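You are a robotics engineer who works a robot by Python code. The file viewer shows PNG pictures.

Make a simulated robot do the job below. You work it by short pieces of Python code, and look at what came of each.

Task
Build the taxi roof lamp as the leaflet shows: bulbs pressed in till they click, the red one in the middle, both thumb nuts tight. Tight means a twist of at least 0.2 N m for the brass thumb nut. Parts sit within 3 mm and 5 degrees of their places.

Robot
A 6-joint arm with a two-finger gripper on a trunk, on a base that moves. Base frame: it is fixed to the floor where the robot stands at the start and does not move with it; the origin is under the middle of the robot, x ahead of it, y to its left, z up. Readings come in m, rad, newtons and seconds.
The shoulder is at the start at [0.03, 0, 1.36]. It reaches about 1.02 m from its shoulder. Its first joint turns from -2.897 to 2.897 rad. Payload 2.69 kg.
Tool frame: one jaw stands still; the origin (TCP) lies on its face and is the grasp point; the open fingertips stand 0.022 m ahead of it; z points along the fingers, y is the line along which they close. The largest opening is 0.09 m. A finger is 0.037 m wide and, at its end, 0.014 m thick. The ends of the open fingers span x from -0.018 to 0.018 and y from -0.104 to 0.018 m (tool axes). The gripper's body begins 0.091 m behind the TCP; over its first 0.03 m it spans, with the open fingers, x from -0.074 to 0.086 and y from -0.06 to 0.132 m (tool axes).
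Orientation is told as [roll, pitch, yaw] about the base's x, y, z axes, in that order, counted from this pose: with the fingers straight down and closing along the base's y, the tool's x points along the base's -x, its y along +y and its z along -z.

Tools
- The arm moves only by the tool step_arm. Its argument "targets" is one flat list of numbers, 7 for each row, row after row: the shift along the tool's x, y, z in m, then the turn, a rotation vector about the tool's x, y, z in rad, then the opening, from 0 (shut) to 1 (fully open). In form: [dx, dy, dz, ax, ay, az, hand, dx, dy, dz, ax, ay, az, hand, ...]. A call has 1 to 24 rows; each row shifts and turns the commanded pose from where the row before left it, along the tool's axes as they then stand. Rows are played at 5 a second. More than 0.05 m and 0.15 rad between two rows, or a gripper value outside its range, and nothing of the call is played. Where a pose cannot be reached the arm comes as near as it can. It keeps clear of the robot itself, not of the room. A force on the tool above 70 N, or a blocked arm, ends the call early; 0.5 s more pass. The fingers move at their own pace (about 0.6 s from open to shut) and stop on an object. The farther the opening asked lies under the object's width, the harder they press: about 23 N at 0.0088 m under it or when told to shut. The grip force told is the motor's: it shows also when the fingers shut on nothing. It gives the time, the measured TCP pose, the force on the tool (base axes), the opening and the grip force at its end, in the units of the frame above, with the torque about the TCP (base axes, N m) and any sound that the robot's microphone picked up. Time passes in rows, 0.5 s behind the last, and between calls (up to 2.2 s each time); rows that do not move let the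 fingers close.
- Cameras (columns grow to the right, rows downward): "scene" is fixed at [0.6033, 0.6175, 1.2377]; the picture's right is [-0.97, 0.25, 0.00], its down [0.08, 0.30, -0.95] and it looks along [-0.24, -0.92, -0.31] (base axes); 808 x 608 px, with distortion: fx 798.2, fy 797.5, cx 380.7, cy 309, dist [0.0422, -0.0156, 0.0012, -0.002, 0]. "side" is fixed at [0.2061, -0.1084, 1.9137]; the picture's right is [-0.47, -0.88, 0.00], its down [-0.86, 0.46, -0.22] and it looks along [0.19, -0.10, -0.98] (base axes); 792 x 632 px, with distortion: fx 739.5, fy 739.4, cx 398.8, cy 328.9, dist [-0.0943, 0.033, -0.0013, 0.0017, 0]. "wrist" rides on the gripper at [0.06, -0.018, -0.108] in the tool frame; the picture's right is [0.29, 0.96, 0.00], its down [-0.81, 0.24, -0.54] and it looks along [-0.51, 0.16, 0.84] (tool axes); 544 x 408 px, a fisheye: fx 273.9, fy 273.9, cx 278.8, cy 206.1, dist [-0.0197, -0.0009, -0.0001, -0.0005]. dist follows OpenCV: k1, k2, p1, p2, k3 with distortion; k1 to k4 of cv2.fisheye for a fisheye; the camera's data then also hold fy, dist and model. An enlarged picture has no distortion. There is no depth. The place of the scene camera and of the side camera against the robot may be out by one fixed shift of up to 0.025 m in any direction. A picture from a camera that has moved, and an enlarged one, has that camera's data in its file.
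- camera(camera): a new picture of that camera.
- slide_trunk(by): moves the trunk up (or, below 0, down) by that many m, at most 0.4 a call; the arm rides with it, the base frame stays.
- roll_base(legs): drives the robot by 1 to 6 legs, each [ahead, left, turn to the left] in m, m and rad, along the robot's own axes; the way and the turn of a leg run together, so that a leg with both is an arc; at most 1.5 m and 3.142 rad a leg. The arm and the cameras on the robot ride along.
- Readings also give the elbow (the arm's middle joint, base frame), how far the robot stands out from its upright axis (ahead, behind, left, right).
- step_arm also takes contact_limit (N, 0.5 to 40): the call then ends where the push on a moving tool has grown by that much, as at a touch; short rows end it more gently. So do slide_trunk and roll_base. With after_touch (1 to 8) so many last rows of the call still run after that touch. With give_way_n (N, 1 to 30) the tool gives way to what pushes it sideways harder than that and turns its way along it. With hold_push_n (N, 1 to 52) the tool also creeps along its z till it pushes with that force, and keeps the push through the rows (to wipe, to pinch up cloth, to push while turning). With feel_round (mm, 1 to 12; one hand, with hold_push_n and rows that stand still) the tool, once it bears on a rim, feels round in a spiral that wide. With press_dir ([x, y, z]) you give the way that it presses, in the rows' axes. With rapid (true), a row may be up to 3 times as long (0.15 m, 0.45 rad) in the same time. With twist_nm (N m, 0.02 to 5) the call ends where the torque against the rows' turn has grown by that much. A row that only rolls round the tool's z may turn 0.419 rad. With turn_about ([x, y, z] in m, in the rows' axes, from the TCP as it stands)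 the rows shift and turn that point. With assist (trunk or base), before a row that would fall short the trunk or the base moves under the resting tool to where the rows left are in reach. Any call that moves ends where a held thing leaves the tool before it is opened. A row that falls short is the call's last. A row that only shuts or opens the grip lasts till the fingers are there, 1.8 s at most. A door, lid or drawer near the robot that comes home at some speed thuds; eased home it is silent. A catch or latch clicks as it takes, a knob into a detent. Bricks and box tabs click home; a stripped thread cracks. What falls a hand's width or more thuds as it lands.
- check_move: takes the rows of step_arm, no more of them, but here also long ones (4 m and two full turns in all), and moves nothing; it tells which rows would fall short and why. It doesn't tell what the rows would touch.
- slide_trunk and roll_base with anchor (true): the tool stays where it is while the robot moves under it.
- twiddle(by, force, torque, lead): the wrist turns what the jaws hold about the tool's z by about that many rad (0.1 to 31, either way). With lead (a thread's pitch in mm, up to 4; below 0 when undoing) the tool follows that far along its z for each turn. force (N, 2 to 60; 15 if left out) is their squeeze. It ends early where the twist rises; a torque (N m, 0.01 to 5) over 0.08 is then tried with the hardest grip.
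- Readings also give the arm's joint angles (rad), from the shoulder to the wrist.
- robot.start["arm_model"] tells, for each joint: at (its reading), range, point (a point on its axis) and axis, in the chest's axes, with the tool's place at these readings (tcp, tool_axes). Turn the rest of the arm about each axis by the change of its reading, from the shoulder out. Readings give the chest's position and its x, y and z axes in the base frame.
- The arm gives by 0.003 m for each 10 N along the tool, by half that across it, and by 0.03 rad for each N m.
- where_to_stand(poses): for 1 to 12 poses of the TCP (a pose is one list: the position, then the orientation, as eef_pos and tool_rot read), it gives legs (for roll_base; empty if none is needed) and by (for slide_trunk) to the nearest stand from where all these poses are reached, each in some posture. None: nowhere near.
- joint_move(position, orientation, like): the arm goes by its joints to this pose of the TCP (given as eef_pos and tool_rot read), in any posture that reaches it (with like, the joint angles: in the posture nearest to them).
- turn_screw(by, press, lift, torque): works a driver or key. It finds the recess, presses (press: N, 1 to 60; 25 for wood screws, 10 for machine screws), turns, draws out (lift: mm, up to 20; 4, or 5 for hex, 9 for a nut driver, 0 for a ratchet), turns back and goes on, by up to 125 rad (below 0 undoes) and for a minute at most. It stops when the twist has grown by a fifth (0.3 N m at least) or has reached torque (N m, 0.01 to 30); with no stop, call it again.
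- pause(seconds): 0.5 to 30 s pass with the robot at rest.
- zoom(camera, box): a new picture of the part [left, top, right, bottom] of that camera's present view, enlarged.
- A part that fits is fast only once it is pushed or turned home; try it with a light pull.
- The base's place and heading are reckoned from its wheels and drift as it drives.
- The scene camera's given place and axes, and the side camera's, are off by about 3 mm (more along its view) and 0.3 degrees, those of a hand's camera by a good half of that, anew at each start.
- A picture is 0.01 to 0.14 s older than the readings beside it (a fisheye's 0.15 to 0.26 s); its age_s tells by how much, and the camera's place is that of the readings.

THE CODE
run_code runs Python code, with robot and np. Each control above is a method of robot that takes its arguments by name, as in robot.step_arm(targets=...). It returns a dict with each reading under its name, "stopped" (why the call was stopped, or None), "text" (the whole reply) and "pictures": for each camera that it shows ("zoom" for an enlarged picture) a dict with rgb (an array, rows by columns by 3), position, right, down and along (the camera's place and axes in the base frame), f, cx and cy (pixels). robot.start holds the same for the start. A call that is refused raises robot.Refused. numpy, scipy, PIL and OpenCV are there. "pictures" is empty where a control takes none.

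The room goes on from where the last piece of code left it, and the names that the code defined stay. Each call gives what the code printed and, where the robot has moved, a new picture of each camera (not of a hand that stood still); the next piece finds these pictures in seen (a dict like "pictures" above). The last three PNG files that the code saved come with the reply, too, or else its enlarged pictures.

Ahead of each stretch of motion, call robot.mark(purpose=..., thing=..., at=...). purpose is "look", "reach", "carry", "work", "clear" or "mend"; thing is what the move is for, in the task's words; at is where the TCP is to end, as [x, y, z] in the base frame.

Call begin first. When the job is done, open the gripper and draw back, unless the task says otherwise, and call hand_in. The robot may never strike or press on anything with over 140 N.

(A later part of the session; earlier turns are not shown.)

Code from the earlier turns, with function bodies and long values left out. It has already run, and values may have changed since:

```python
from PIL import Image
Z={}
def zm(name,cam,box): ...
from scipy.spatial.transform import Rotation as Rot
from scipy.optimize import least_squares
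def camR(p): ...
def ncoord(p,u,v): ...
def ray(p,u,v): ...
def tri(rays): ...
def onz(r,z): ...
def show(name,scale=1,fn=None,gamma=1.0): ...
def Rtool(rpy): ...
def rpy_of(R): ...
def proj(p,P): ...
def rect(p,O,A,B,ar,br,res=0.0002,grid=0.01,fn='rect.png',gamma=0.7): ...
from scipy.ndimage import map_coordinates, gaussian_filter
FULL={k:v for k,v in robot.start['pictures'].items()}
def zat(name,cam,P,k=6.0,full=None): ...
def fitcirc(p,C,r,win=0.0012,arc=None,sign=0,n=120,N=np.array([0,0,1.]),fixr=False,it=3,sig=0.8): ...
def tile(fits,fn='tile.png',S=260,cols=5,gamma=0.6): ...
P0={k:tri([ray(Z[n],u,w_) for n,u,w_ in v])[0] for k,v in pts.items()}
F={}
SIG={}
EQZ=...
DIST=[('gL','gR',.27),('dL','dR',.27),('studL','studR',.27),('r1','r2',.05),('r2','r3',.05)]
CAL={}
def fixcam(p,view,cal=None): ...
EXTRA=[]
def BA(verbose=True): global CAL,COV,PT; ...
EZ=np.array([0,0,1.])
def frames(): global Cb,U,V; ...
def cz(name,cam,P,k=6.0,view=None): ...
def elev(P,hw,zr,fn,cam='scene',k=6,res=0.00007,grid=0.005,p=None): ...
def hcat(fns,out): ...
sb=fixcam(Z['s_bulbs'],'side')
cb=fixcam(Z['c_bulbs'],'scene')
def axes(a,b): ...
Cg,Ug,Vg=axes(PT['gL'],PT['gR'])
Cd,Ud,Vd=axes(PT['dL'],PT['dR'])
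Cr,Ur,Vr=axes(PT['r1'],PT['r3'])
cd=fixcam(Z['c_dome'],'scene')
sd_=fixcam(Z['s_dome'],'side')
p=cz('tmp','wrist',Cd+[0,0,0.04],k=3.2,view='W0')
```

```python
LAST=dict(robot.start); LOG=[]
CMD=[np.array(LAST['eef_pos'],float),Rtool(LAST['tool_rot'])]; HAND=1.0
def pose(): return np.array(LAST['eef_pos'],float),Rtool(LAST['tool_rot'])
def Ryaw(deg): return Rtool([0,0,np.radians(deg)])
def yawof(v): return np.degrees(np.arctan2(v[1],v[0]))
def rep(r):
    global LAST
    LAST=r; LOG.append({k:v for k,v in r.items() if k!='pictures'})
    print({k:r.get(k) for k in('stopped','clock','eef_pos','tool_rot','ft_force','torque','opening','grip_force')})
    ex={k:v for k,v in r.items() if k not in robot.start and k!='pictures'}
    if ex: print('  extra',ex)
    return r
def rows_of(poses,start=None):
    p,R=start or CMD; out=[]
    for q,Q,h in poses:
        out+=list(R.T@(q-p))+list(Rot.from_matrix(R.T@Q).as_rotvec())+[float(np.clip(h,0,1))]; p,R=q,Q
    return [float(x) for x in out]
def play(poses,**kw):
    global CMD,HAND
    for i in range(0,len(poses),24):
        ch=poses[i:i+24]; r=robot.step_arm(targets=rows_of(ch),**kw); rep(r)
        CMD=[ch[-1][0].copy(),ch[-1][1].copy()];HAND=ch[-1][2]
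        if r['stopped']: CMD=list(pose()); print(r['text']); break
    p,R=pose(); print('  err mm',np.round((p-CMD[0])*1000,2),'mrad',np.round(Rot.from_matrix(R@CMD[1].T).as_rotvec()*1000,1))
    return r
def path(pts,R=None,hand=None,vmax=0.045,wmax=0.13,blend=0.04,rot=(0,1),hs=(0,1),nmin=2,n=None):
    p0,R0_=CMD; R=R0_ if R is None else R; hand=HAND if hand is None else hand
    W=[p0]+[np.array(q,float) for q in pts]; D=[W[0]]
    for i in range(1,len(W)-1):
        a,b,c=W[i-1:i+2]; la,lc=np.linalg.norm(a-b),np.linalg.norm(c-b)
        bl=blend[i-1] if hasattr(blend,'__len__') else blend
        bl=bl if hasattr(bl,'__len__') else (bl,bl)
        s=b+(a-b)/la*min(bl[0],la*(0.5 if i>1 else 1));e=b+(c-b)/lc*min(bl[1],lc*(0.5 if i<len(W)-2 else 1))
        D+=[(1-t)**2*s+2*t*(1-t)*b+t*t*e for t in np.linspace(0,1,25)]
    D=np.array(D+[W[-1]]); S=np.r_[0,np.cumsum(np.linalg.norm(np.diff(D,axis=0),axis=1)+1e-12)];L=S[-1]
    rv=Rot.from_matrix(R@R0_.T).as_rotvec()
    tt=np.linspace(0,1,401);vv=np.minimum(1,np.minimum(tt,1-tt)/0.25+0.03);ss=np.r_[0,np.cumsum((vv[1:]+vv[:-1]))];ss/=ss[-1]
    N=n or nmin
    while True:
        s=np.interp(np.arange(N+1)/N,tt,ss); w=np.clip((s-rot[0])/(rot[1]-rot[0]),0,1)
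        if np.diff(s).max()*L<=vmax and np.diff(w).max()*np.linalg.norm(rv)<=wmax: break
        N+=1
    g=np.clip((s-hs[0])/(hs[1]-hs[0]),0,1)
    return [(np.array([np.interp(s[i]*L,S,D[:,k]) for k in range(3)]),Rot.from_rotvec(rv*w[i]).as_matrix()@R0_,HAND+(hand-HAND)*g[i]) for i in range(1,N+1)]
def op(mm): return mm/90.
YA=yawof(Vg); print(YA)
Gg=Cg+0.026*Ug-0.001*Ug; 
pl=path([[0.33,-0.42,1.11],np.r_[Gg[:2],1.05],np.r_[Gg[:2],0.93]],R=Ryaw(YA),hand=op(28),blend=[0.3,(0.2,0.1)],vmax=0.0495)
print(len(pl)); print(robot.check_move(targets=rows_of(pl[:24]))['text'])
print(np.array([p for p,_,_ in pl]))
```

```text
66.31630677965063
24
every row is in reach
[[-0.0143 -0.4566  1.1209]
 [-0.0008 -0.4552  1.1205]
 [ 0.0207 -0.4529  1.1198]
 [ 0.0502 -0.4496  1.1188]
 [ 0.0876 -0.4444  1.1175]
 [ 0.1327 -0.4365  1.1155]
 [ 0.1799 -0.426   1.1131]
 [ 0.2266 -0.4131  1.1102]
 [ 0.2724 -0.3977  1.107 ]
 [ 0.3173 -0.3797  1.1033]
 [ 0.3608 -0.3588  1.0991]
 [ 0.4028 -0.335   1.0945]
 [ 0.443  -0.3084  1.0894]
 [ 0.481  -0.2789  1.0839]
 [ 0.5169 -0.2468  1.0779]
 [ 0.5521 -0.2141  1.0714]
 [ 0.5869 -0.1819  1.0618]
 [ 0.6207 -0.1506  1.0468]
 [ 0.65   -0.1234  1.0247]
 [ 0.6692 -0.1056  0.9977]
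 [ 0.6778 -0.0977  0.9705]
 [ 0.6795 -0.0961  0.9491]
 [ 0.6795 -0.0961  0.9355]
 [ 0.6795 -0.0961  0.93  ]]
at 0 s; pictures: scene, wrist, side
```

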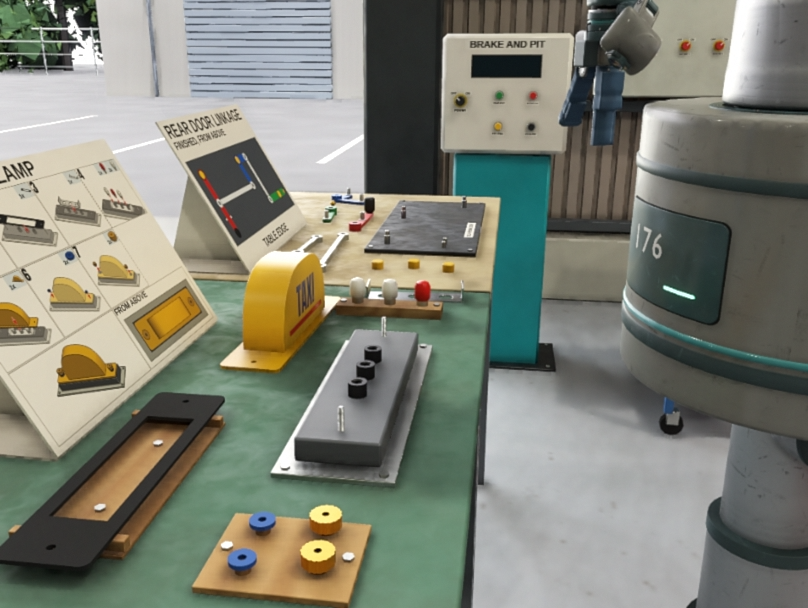

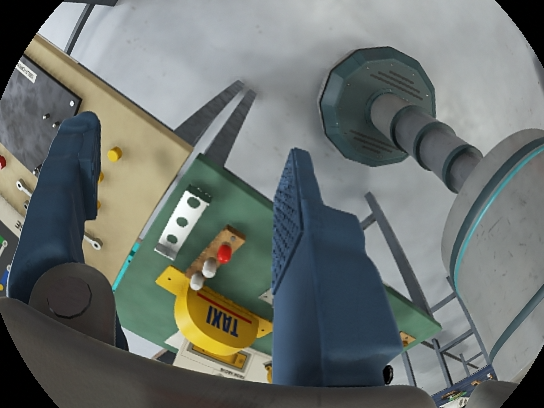

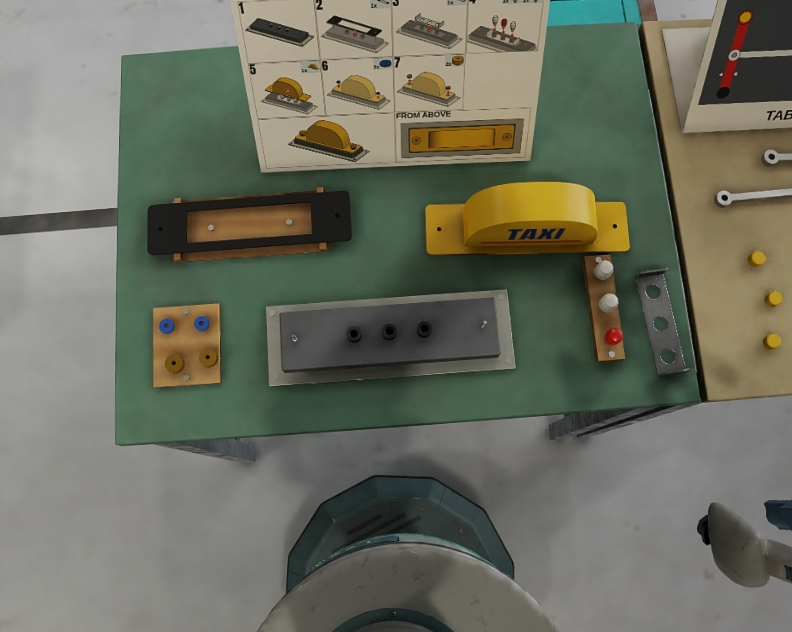

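```python
pl=path([[0.33,-0.42,1.11],np.r_[Gg[:2],1.05],np.r_[Gg[:2],0.922]],R=Ryaw(YA),hand=op(24),blend=[0.3,(0.2,0.1)],vmax=0.0498)
print(len(pl))
robot.mark(purpose='reach',thing='gasket',at=[float(Gg[0]),float(Gg[1]),0.88])
r=play(pl); print(r['text'])
w=robot.camera(camera='wrist')['pictures']['wrist'];Tp,TR=pose()
print(TR.T@(w['position']-Tp),(TR.T@camR(w)).T)
```

```text
24
{'stopped': None, 'clock': 6.0, 'eef_pos': [0.6787, -0.0925, 0.9224], 'tool_rot': [-0.005, 0.001, 1.159], 'ft_force': [-0.5, 0.5, 0.8], 'torque': [0.02, -0.01, 0.03], 'opening': 0.0251, 'grip_force': 0.1}
  extra {"joints allow a turn about the tool's z of": [4.189, -1.571]}
  err mm [-0.79  3.57  0.4 ] mrad [-2.9 -4.2  1.6]
clock: 6.0
eef_pos: [0.6787, -0.0925, 0.9224]
tool_rot: [-0.005, 0.001, 1.159]
ft_force: [-0.5, 0.5, 0.8]
torque: [0.02, -0.01, 0.03]
opening: 0.0251
grip_force: 0.1
joint angles: [0.143, 1.265, 0.0, 1.25, -0.003, 0.62, -1.299]
elbow: [0.425, -0.0556, 1.4444]
joints allow a turn about the tool's z of: [4.189, -1.571]
trunk travel left (down, up): [-0.428, 0.112]
robot x, y, heading: [0.002, 0.0012, 0.004]
stands out: [0.743, 0.27, 0.27, 0.27]
chest position: [0.0048, -0.0003, 1.3592]
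chest axes: [[1.0, 0.0, -0.0041], [0.0, 1.0, 0.0005], [0.0041, -0.0005, 1.0]]
[ 0.0613 -0.0178 -0.1084] [[ 0.2868  0.958  -0.0009]
 [-0.8081  0.2414 -0.5374]
 [-0.5146  0.1548  0.8433]]
at 6 s; pictures: scene, wrist, side
```

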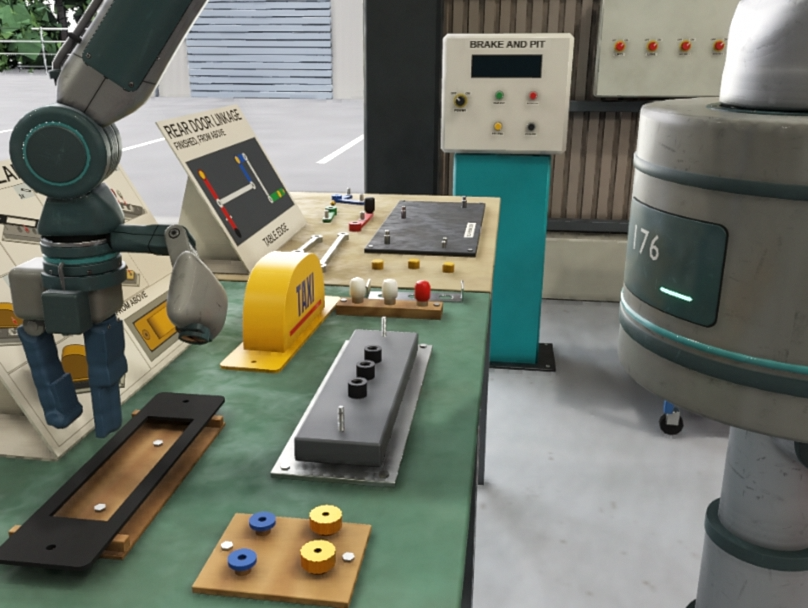

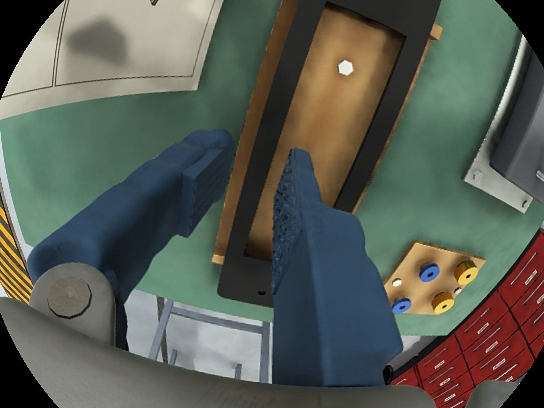

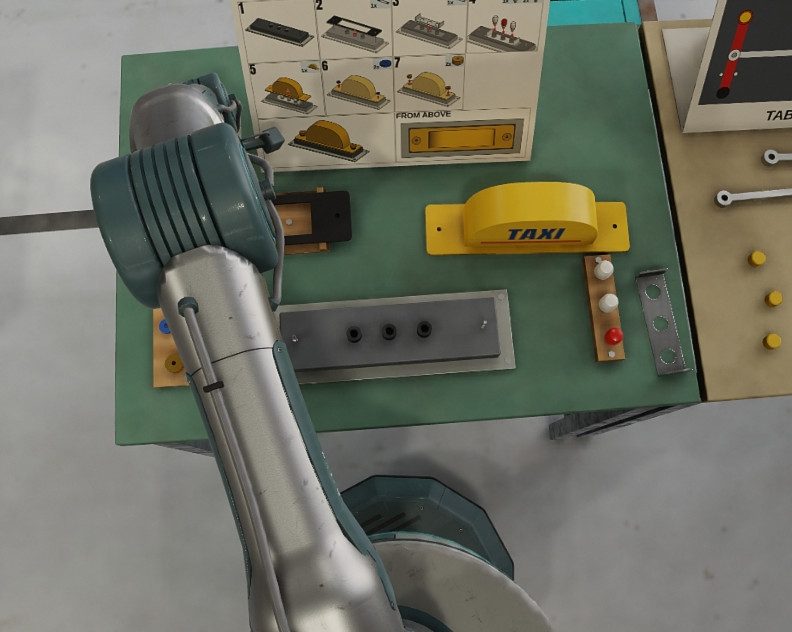

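```python
RAD={'gL':.0037,'gR':.0037,'dL':.0037,'dR':.0037,'w1':.0035,'w2':.0035,'n1':.0032,'n2':.0032,'studL':.002,'studR':.002,'sockL':.0066,'sockM':.0066,'sockR':.0066,'r1':.0115,'r2':.0115,'r3':.0115}
VIEWS={'W0':(FULL['wrist'],robot.start['eef_pos'],robot.start['tool_rot'])}
def wview(view,keys,win=0.002,k=6):
    w=robot.camera(camera='wrist')['pictures']['wrist'];VIEWS[view]=(w,LAST['eef_pos'],LAST['tool_rot']);fl=[]
    for key in keys:
        p=cz(f'{view}_{key}','wrist',PT[key],k=k,view=view)
        f=fitcirc(p,PT[key],RAD.get(key,0.0045),win=min(win,RAD.get(key,0.0045)*0.6),it=4);F[view,key]=f;fl.append((key,f))
        SIG[view,key]=0.06 if key in RAD else 0.15
        print(key,np.round((f['C']-PT[key])*1000,2),round(f['r']*2000,2),round(f['res'],3))
    tile(fl)
wview('W1',['gL','gb2','w1','w2','n1','n2','nb1','pLf'])
zm('w1j','wrist',[170,110,330,270]);show('w1j',2,gamma=0.55)
p=cz('c_j1','scene',Tp+TR@[0,-0.015,-0.005],k=5);show('c_j1',1.4,gamma=0.55)
```

```text
gL [-0.66  1.89  0.  ] 7.6 0.013
gb2 [-2.21 -1.28  0.  ] 9.12 0.099
w1 [0.15 0.8  0.  ] 6.49 0.032
w2 [0.08 1.49 0.  ] 5.97 0.043
n1 [ 1.3 -0.8  0. ] 7.03 0.043
n2 [0.57 0.23 0.  ] 4.04 0.081
nb1 [-0.19 -1.87  0.  ] 9.89 0.037
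pLf [-0.51 -1.35  0.  ] 9.06 0.045
at 6 s; pictures: tile.png, v_w1j.png, v_c_j1.png
```

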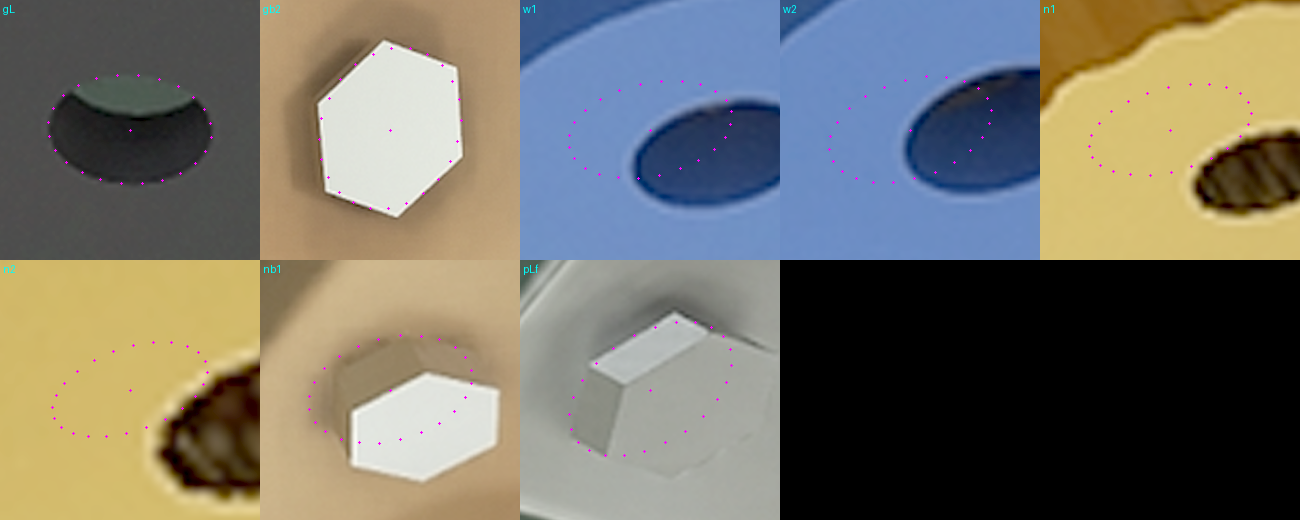

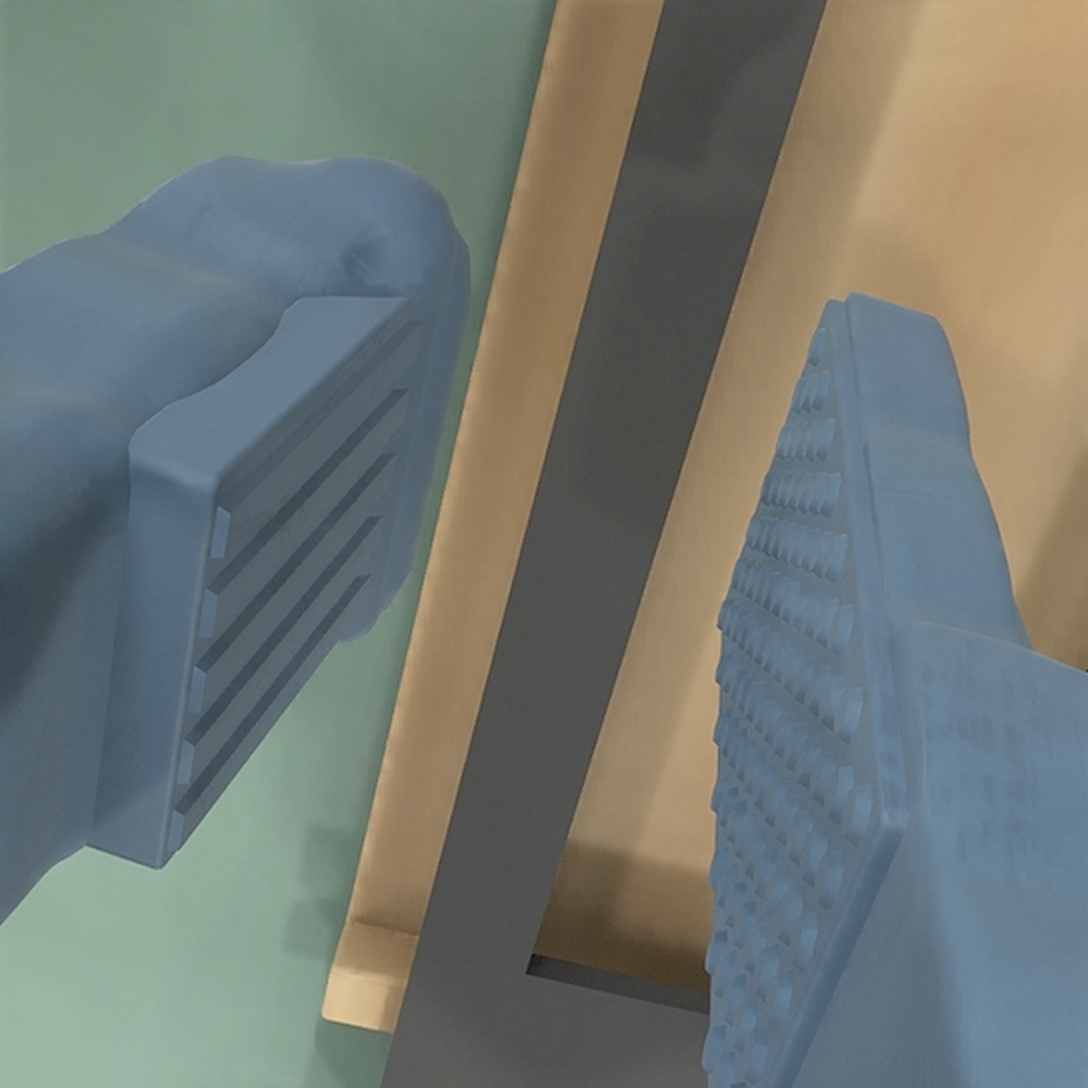

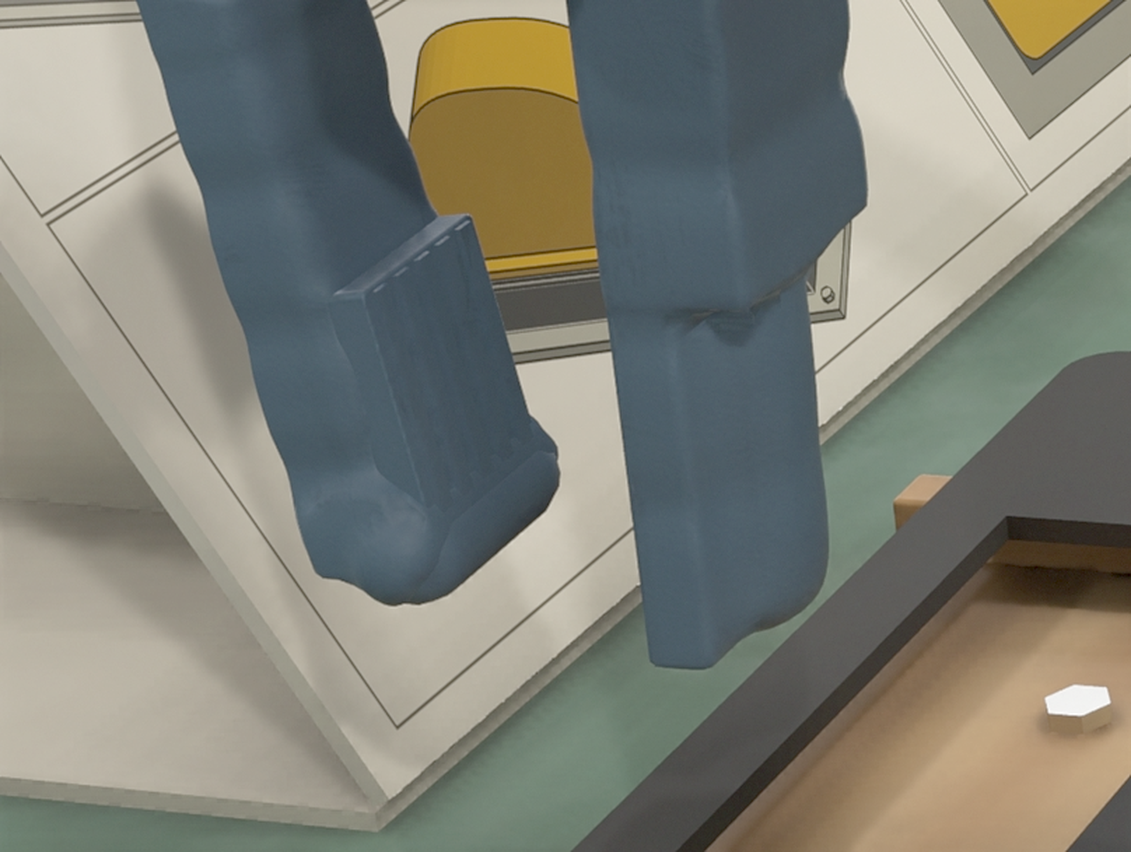

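```python
def coarse(p,C,r,span=0.009,sign=1,step=0.0004):
    g=gaussian_filter(p['rgb'].astype(float).sum(2),1.2)
    th=np.linspace(0,2*np.pi,32,endpoint=False);D=np.c_[np.cos(th),np.sin(th),0*th]
    o=np.arange(-span,span+1e-9,step);O=np.array([[a,b,0] for a in o for b in o])
    def val(rr):
        uv=proj(p,(C+O[:,None,:]+rr*D[None]).reshape(-1,3));return map_coordinates(g,[uv[:,1],uv[:,0]],order=1,mode='nearest').reshape(len(O),-1)
    d=val(r+0.0007)-val(r-0.0007); d=sign*d if sign else np.abs(d)
    s=(np.sign(d)*np.sqrt(np.abs(d))).mean(1)
    return C+O[s.argmax()]
SGN={k:1 for k in RAD};SGN.update(studL=0,studR=0,r1=0,r2=0,r3=0,gL=0,gR=0,sockL=0,sockM=0,sockR=0)
def wview(view,keys,span=0.002,k=6):
    w=robot.camera(camera='wrist')['pictures']['wrist'];VIEWS[view]=(w,LAST['eef_pos'],LAST['tool_rot']);fl=[]
    for key in keys:
        p=cz(f'{view}_{key}','wrist',PT[key],k=k,view=view); r_=RAD.get(key,0.0045)
        C=coarse(p,PT[key],r_,span,SGN.get(key,-1),step=0.0004 if span>0.003 else 0.0002)
        f=fitcirc(p,C,r_,win=0.0007,it=3);F[view,key]=f;fl.append((key,f))
        SIG[view,key]=0.06 if key in RAD else 0.15
        print(key,np.round((f['C']-PT[key])*1000,2),round(f['r']*2000,2),round(f['res'],3))
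    tile(fl)
F.pop(('W1','pLf'))
wview('W1',['gL','gb2','w1','w2','n1','n2','nb1'],span=0.009)
BA()
```

```text
gL [-0.66  1.89  0.  ] 7.6 0.012
gb2 [-2.21 -1.28  0.  ] 9.12 0.099
w1 [-3.01  2.78  0.  ] 7.17 0.014
w2 [-3.42  1.91  0.  ] 7.18 0.006
n1 [-4.06  3.08  0.  ] 6.56 0.033
n2 [-4.23  2.09  0.  ] 6.55 0.025
nb1 [-2.77  1.91  0.  ] 9.15 0.083
cost 14.729518259148263
shift [-6.64  9.26  9.07] +- [1.83 2.02 2.68]
side [-0.74  1.66  2.81  1.39  3.   -3.28] +- [1.81 1.71 2.09 1.24 0.66 1.37]
scene [-1.03 -1.45  2.09 -3.87  0.89  2.8 ] +- [1.66 1.91 2.06 0.35 1.42 0.97]
wrist [-2.03 -0.4  -0.5  -1.63 -1.06 -0.91] +- [0.68 1.03 1.67 1.23 1.15 1.35]
W0 [-0.03  0.11 -0.41 -1.82 -0.28 -0.4 ] +- [0.3  0.3  0.37 1.11 0.85 0.79]
W1 [-0.07 -0.14  0.39  1.2   0.06  0.21] +- [0.3  0.31 0.36 1.06 0.87 0.8 ]
bb1 [ 0.3584 -0.525   0.8712] [1.13 0.75 1.78]
bb2 [ 0.2266 -0.4672  0.8712] [1.05 0.63 1.78]
dL [ 0.516  -0.3401  0.8574] [0.9  0.82 1.78]
dR [ 0.3947 -0.5813  0.8574] [1.19 0.73 1.78]
gL [0.7116 0.0353 0.8705] [0.57 1.01 1.78]
gR [ 0.6029 -0.2119  0.8704] [0.77 0.9  1.78]
gb1 [ 0.6814 -0.0334  0.8594] [0.63 1.   1.79]
gb2 [ 0.6331 -0.1433  0.8594] [0.71 0.93 1.79]
n1 [0.5119 0.1005 0.8743] [0.57 0.81 1.78]
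n2 [0.4966 0.0528 0.8743] [0.58 0.8  1.78]
nb1 [0.5785 0.0556 0.8614] [0.58 0.88 1.78]
nb2 [0.487  0.0958 0.8614] [0.59 0.81 1.78]
pLf [ 0.515  -0.0587  0.8612] [0.67 0.84 1.78]
pLn [ 0.4271 -0.0201  0.8612] [0.64 0.76 1.78]
pRf [ 0.3785 -0.3701  0.8612] [0.96 0.71 1.78]
pRn [ 0.2907 -0.3314  0.8612] [0.91 0.69 1.78]
r1 [ 0.2788 -0.5794  0.8541] [1.19 0.68 1.78]
r2 [ 0.2315 -0.563   0.8541] [1.17 0.66 1.78]
r3 [ 0.1843 -0.5466  0.8541] [1.15 0.69 1.78]
sockL [ 0.423  -0.1492  0.9003] [0.71 0.74 1.78]
sockM [ 0.4029 -0.195   0.9003] [0.75 0.72 1.78]
sockR [ 0.3828 -0.2408  0.9003] [0.8  0.71 1.78]
studL [ 0.4572 -0.0714  0.9103] [0.65 0.76 1.78]
studR [ 0.3486 -0.3186  0.9103] [0.88 0.68 1.78]
w1 [0.5688 0.0882 0.8703] [0.56 0.87 1.78]
w2 [0.5479 0.0406 0.8703] [0.58 0.84 1.77]
at 6 s; pictures: tile.png
```

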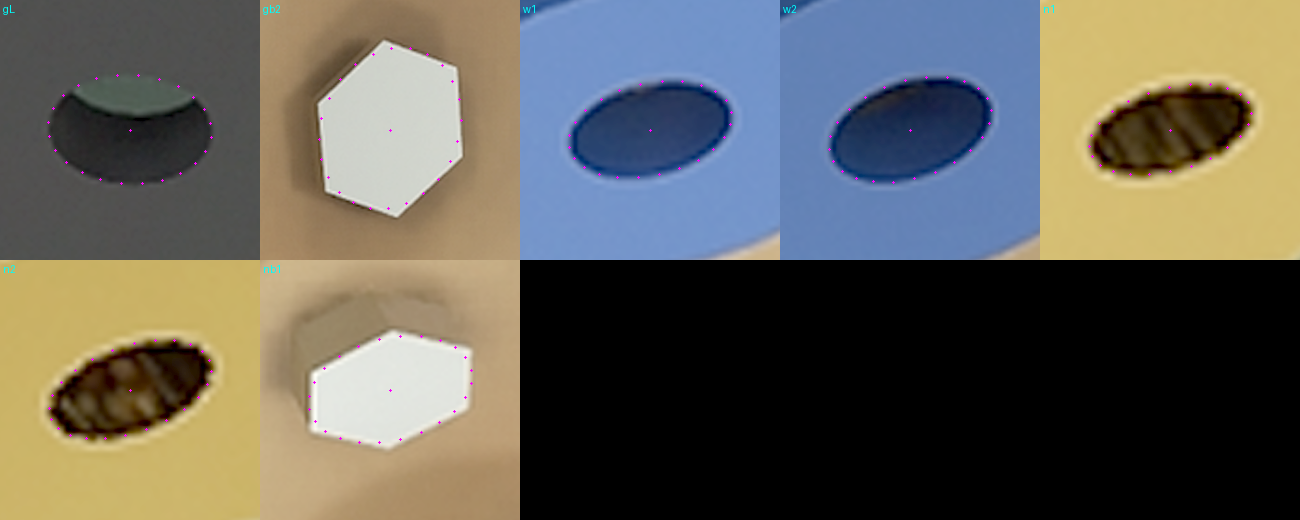

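```python
import inspect
MT=np.array([0.060,-0.018,-0.108])
MR=Rot.from_matrix([Rtool(VIEWS[v][2]).T@camR(VIEWS[v][0]) for v in VIEWS]).mean().as_matrix(); print(MR.T)
def BA(verbose=True):
    global CAL,PT
    names=sorted({k for _,k in F}); views=sorted({v for v,_ in F if v[0]=='W'})
    obs=[]
    for (v,k),f in F.items():
        p=f['p'].get('raw',f['p']); obs.append((v,k,np.array(p['position'],float),camR(p),ncoord(p,*f['uv']),SIG.get((v,k),0.1)*1e-3))
    VR={v:(np.array(VIEWS[v][0]['position']),camR(VIEWS[v][0]),np.array(VIEWS[v][1]),Rtool(VIEWS[v][2])) for v in views}
    def unpack(x):
        c={'shift':x[:3],'side':x[3:9],'scene':x[9:15],'wrist':x[15:21]};i=21
        for v in views: c[v]=x[i:i+6];i+=6
        return c,{k:x[i+3*j:i+3*j+3] for j,k in enumerate(names)}
    def res(x):
        c,P=unpack(x); out=[]
        D={v:(c[v] if v[0]!='W' else c['wrist']+c[v]) for v in ['side','scene']+views}
        DR={v:Rot.from_rotvec(d[3:]).as_matrix() for v,d in D.items()}
        for v,k,o,R,n,s in obs:
            oo=o+R@D[v][:3]+(c['shift'] if v[0]!='W' else 0); d=R@(DR[v]@n); e=P[k]-oo
            out.append((e-d*(e@d))/s)
        out.append(c['shift']/0.015)
        for v in('side','scene'): out.append(c[v]/np.array([.002,.002,.004,.004,.004,.004]))
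        out.append(c['wrist']/np.array([.0012,.0012,.002,.0022,.0022,.0022]))
        for v in views:
            out.append(c[v]/np.array([.0007]*3+[.002]*3))
            o,R,tp,tR=VR[v]; out.append((o+R@c[v][:3]-tp-tR@MT)/0.0007)
        out.append([(P[a][2]-P[b][2])/5e-5 for a,b in EQZ if a in P and b in P])
        out.append([(np.linalg.norm(P[a]-P[b])-L)/5e-5 for a,b,L in DIST])
        m=(P['studL']+P['studR'])/2; e=(P['studL']-P['studR'])/0.27
        for k,t in(('sockL',.05),('sockM',0),('sockR',-.05)): out.append((P[k]-m-t*e)[:2]/5e-5)
        for fn in EXTRA: out.append(np.atleast_1d(fn(c,P)))
        return np.concatenate(out)
    x0=np.r_[np.concatenate([CAL.get(v,np.zeros(6)) for v in ['shift','side','scene','wrist']+views]),np.concatenate([PT.get(k,P0.get(k)) for k in names])]
    s=least_squares(res,x0,x_scale=1e-3,loss='soft_l1',f_scale=2.0)
    CAL,P=unpack(s.x); PT.update(P); sd=np.sqrt(np.diag(np.linalg.pinv(s.jac.T@s.jac))); sc,sp=unpack(sd); frames()
    print('cost',round(s.cost,1))
    for k in (CAL if verbose else ['wrist',views[-1]]): print(k,np.round(CAL[k]*1000,2),'+-',np.round(sc[k]*1000,2))
    print('studL',PT['studL'],np.round(sp['studL']*1000,2))
    for i,o in enumerate(obs):
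        e=np.linalg.norm(s.fun[3*i:3*i+3])
        if e>2.5: print('big',o[0],o[1],round(e,1),round(e*o[5]*1000,2),'mm')
BA()
def toolpose(view):
    q=fixcam(VIEWS[view][0],view); R=camR(q)@Rot.from_rotvec(-CAL['wrist'][3:]).as_matrix()@MR.T
    return q['position']-R@(MT+MR@CAL['wrist'][:3]),R
Tp,TR=toolpose('W1');print(Tp,rpy_of(TR),MT+MR@CAL['wrist'][:3])
a=fixcam(Z['w1j'],'W1');b=fixcam(Z['c_j1'],'scene')
def sc(u,v,s): return (u+.5)/s-.5,(v+.5)/s-.5
for nm,(ua,ub) in {'pad+':((216,487),(470,215)),'pad-':((163,866),(365,293)),'fixtip-':((721,612),(650,660))}.items():
    P,e=tri([ray(a,*sc(*ua,2)),ray(b,*sc(*ub,1.4))]);print(nm,np.round(TR.T@(P-Tp)*1000,1),np.round(e[0]*1000,2))
rect(b,Tp+TR@[-0.0165,0,0],TR[:,1],TR[:,2],(-0.06,0.025),(-0.04,0.03),res=0.0001,grid=0.005,fn='e1.png',gamma=0.5)
_=rect(a,Tp+TR@[0.0165,0,0],TR[:,1],TR[:,2],(-0.06,0.025),(-0.04,0.03),res=0.0001,grid=0.005,fn='e2.png',gamma=0.5)
```

```text
[[ 0.2885  0.9575 -0.0014]
 [-0.8086  0.2428 -0.5359]
 [-0.5128  0.1558  0.8443]]
cost 11.6
shift [-6.94 10.27  8.79] +- [1.9  2.09 2.7 ]
side [-0.81  1.56  2.84  0.93  3.25 -3.22] +- [1.82 1.7  2.09 1.3  0.67 1.41]
scene [-0.91 -1.44  2.23 -3.91  1.15  2.27] +- [1.66 1.91 2.07 0.36 1.47 1.03]
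wrist [-1.11 -0.14 -0.06 -0.57 -0.37 -0.36] +- [0.78 1.04 1.69 1.43 1.42 1.52]
W0 [ 0.34 -0.01 -1.28 -1.63 -0.76 -0.25] +- [0.51 0.48 0.53 1.44 1.38 1.31]
W1 [-0.4   0.33  0.86  1.08  0.44 -0.05] +- [0.5  0.5  0.51 1.54 1.45 1.35]
studL [ 0.4565 -0.0704  0.9099] [0.79 0.93 1.79]
[ 0.6786 -0.0929  0.9222] [-0.005   0.0003  1.1575] [ 0.0598 -0.0191 -0.108 ]
pad+ [ 14.9 -33.7 -30.3] 0.23
pad- [-11.1 -33.7 -30.3] 0.09
fixtip- [-13.1   0.8  19. ] 0.45
at 6 s; pictures: e1.png, e2.png
```

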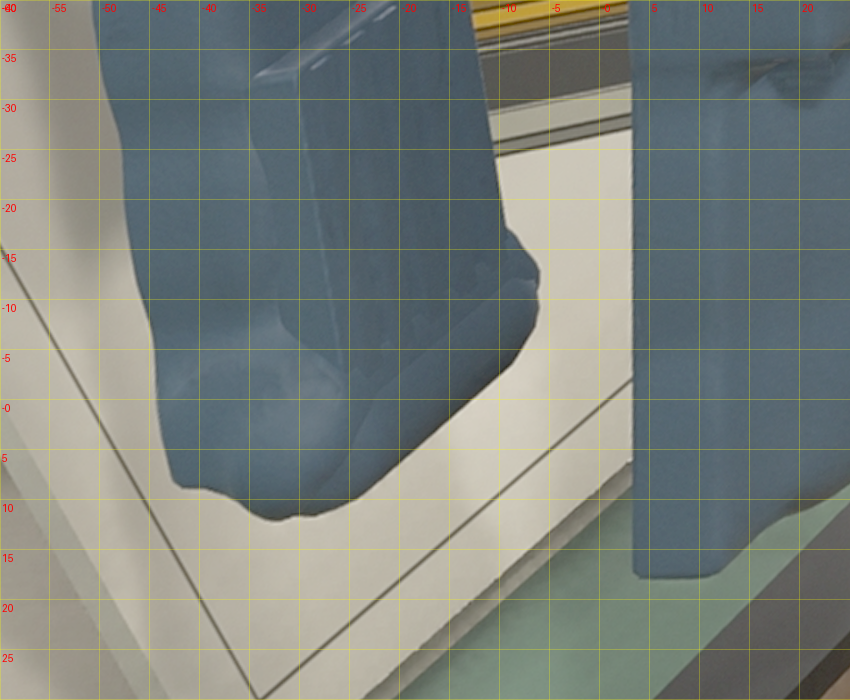

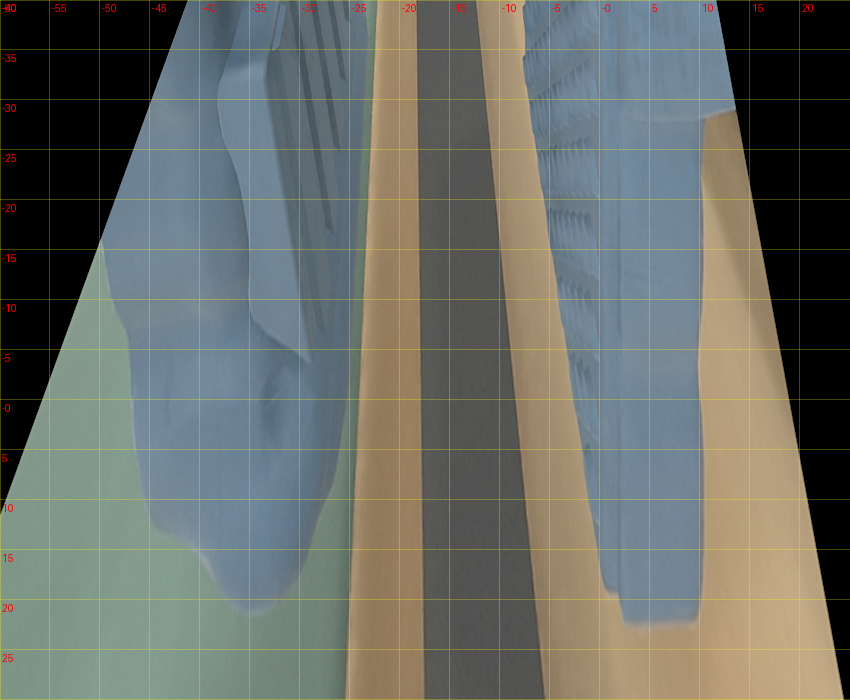

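```python
MOUNT=np.array([0.0579,-0.0188,-0.1057])
EXTRA[:]=[lambda c,P:(MT+MR@c['wrist'][:3]-MOUNT)/0.0002]
BA(False)
Cg,Ug,Vg=axes(PT['gL'],PT['gR']);YA=yawof(Vg);print(Cg,YA,yawof(V))
Tp,TR=toolpose('W1');print(Tp,rpy_of(TR))
CMD=[Tp,TR]
G=Cg+0.0250*Ug;G[2]=Cg[2]-0.014+0.0008+0.022;print(G)
robot.mark(purpose='reach',thing='gasket',at=G.tolist())
r=play(path([G+[0,0,0.02],G],R=Ryaw(YA),vmax=0.008,blend=0.01),contact_limit=5)
wview('W2',['gL','w1','w2','n1','n2'],span=0.005)
BA(False);Tp,TR=toolpose('W2');print(np.round((Tp-G)@np.c_[Ug,Vg,EZ]*1000,2),rpy_of(TR))
p=cz('c_j2','scene',Tp+TR@[0,-0.01,0.005],k=6);show('c_j2',1.2,gamma=0.55)
zm('w2j','wrist',[190,100,330,240]);show('w2j',1.5,gamma=0.55)
```

```text
cost 13.6
wrist [-1.39  0.23  2.85 -0.51  0.28 -1.32] +- [0.19 0.2  0.2  1.42 1.34 1.45]
W1 [-0.68  0.28  0.85  0.97  0.42 -0.44] +- [0.46 0.48 0.49 1.51 1.43 1.35]
studL [ 0.4573 -0.069   0.9076] [0.53 0.52 0.57]
[ 0.6573 -0.0856  0.8677] 66.37809018689724 66.36582163080845
[ 0.6789 -0.093   0.9222] [-0.0052  0.0001  1.1578]
[ 0.6802 -0.0956  0.8765]
{'stopped': None, 'clock': 8.5, 'eef_pos': [0.6793, -0.0961, 0.8778], 'tool_rot': [-0.001, 0.003, 1.16], 'ft_force': [0.6, -0.7, 0.0], 'torque': [-0.01, 0.0, 0.03], 'opening': 0.0251, 'grip_force': 0.1}
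  extra {"joints allow a turn about the tool's z of": [4.189, -1.571]}
  err mm [-0.88 -0.48  1.35] mrad [-3.1  0.3  1.5]
gL [-0.59 -3.79  0.  ] 7.39 0.008
w1 [ 0.44 -3.7   0.  ] 7.02 0.016
w2 [ 0.72 -3.57  0.  ] 7.01 0.013
n1 [ 0.83 -3.76  0.  ] 6.38 0.045
n2 [ 1.03 -3.65  0.  ] 6.41 0.034
cost 17.9
wrist [-1.4   0.23  2.85  0.1  -0.05 -1.02] +- [0.19 0.2  0.2  1.27 1.24 1.33]
W2 [ 0.04  1.95  0.03  0.73 -0.7  -0.27] +- [0.37 0.45 0.37 1.38 1.34 1.18]
studL [ 0.4573 -0.0695  0.9074] [0.44 0.45 0.48]
[-0.89 -0.63  1.26] [0.0019 0.0007 1.1582]
at 9 s; pictures: scene, wrist, side, tile.png, v_c_j2.png, v_w2j.png
```

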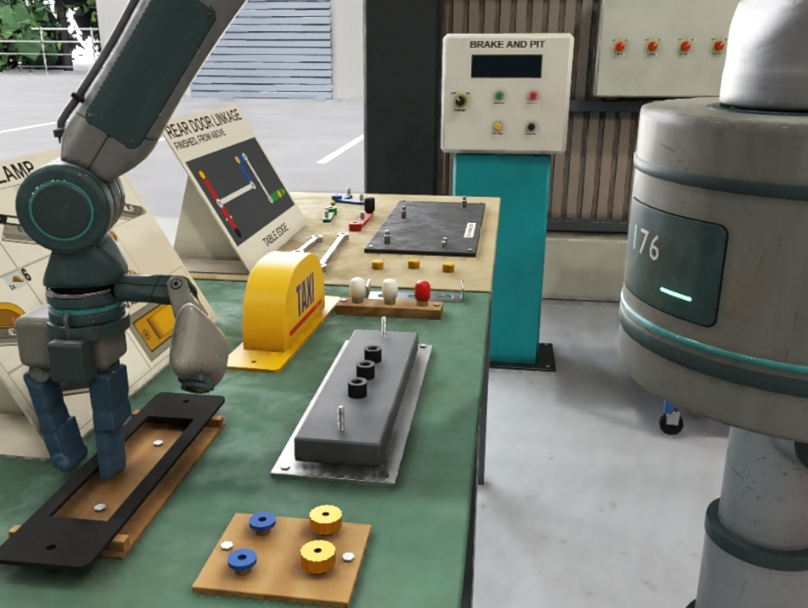

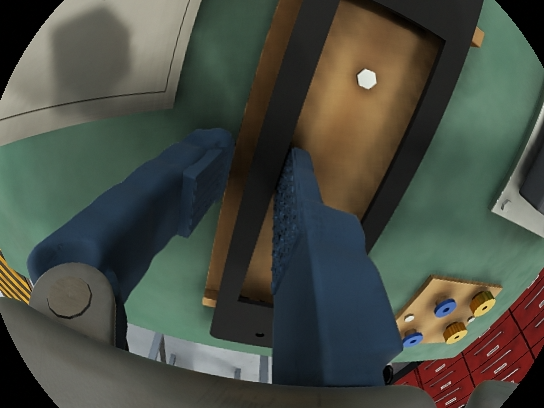

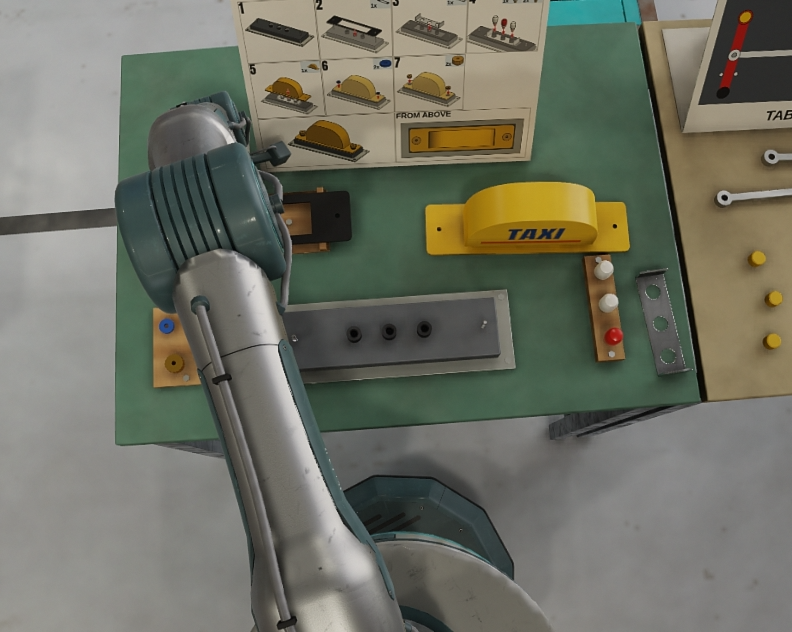

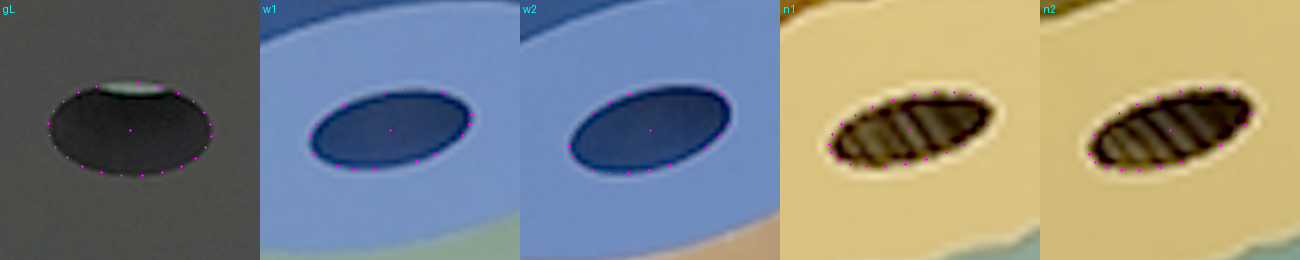

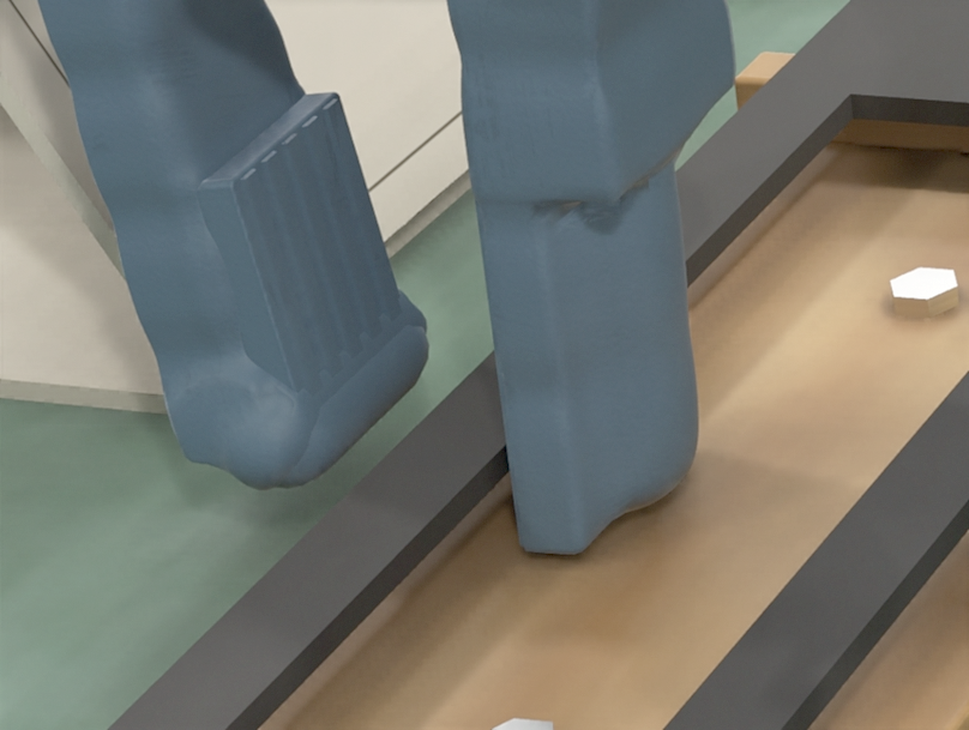

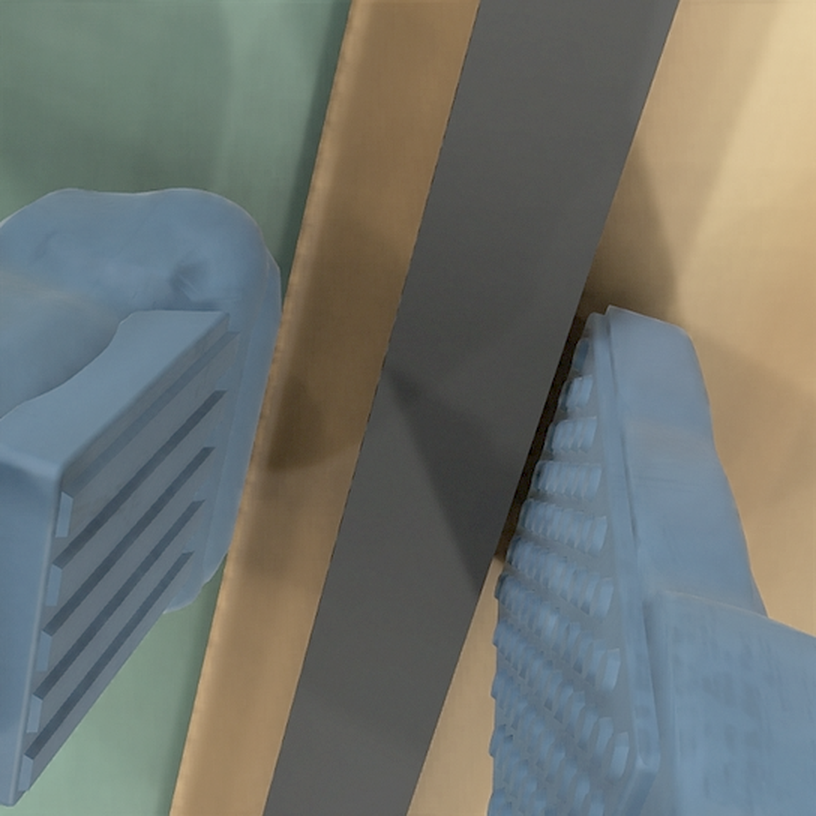

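```python
Cg,Ug,Vg=axes(PT['gL'],PT['gR']);YA=yawof(Vg)
CMD=[Tp,TR]
G=Cg+0.0256*Ug;G[2]=Cg[2]-0.014+0.0006+0.022
robot.mark(purpose='reach',thing='gasket',at=G.tolist())
R_=Ryaw(YA)
r=play([(G,R_,op(20)),(G,R_,op(16)),(G,R_,0.0)])
def resect(view,keys,span=0.005,show_=False):
    # camera pose from fixed landmarks (map held fixed)
    CAL.pop(view,None)
    w=robot.camera(camera='wrist')['pictures']['wrist'];VIEWS[view]=(w,LAST['eef_pos'],LAST['tool_rot']);fl=[];obs=[]
    o,R=np.array(w['position']),camR(w);tp,tR=pose()
    for key in keys:
        p=cz(f'{view}_{key}','wrist',PT[key],k=6,view=view); r_=RAD.get(key,0.0045)
        C=coarse(p,PT[key],r_,span,SGN.get(key,-1),step=0.0003)
        f=fitcirc(p,C,r_,win=0.0006,it=3);fl.append((key,f))
        if abs(f['r']/r_-1)>0.07 or f['res']>0.15: print('drop',key,f['r'],f['res']);continue
        F[view,key]=f;SIG[view,key]=0.06 if key in RAD else 0.15
        obs.append((key,ncoord(p,*f['uv']),SIG[view,key]*1e-3))
    def res(x):
        d=CAL['wrist']+x;out=[]
        for k,n,s in obs:
            dd=R@Rot.from_rotvec(d[3:]).as_matrix()@n;e=PT[k]-o-R@d[:3];out.append((e-dd*(e@dd))/s)
        out.append(x/np.array([.0009]*3+[.002]*3));out.append((o+R@x[:3]-tp-tR@MT)/0.0005)
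        out.append(Rot.from_matrix(R@Rot.from_rotvec(x[3:]).as_matrix()@MR.T@tR.T).as_rotvec()/0.002)
        return np.concatenate(out)
    s=least_squares(res,np.zeros(6),x_scale=1e-3,loss='soft_l1',f_scale=2.);CAL[view]=s.x
    print('resect',{k:round(float(np.linalg.norm(s.fun[3*i:3*i+3])*sg*1000),2) for i,(k,_,sg) in enumerate(obs)})
    if show_: tile(fl)
    P,Q=toolpose(view);print(' tool',P,rpy_of(Q),'vs reading mm',np.round((P-tp)*1000,2));return P,Q
Tp,TR=resect('W3',['w1','w2','n1','n2','gb2'])
fl=[]
for cam,k in(('scene','gL'),('scene','gR'),('side','gR'),('wrist','gL')):
    p=cz('t',cam,PT[k],view='W3' if cam=='wrist' else None);f=fitcirc(p,coarse(p,PT[k],.0037,.006,0),.0037,win=.0007);fl.append((cam+k,f));print(cam,k,np.round((f['C']-PT[k])@np.c_[Ug,Vg,EZ]*1000,2))
tile(fl)
p=cz('c_j2','scene',Tp+TR@[0,-0.01,0.005],k=6);show('c_j2',1.2,gamma=0.55)
zm('w2j','wrist',[190,100,330,240]);show('w2j',1.5,gamma=0.55)
```

```text
{'stopped': None, 'clock': 9.6, 'eef_pos': [0.6817, -0.0971, 0.8766], 'tool_rot': [0.005, 0.003, 1.158], 'ft_force': [-2.1, 0.0, 4.0], 'torque': [0.06, 0.05, 0.02], 'opening': 0.0, 'grip_force': 15.9}
  extra {'mean force': [-1.37, -0.09, 4.42], "joints allow a turn about the tool's z of": [4.189, -1.571]}
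  err mm [ 0.92 -0.68  0.6 ] mrad [-0.7  5.8 -0. ]
drop n2 0.0026348107247903467 0.0
resect {'w1': 1.51, 'w2': 3.85, 'n1': 0.19, 'gb2': 0.31}
 tool [ 0.6803 -0.0963  0.8762] [0.0001 0.0137 1.1542] vs reading mm [-1.4   0.84 -0.36]
scene gL [-0.42  0.04  0.  ]
scene gR [-0.22  0.05  0.  ]
side gR [-0.18  0.08  0.  ]
wrist gL [1.01 7.19 0.  ]
at 10 s; pictures: scene, wrist, side, tile.png, v_c_j2.png, v_w2j.png
```

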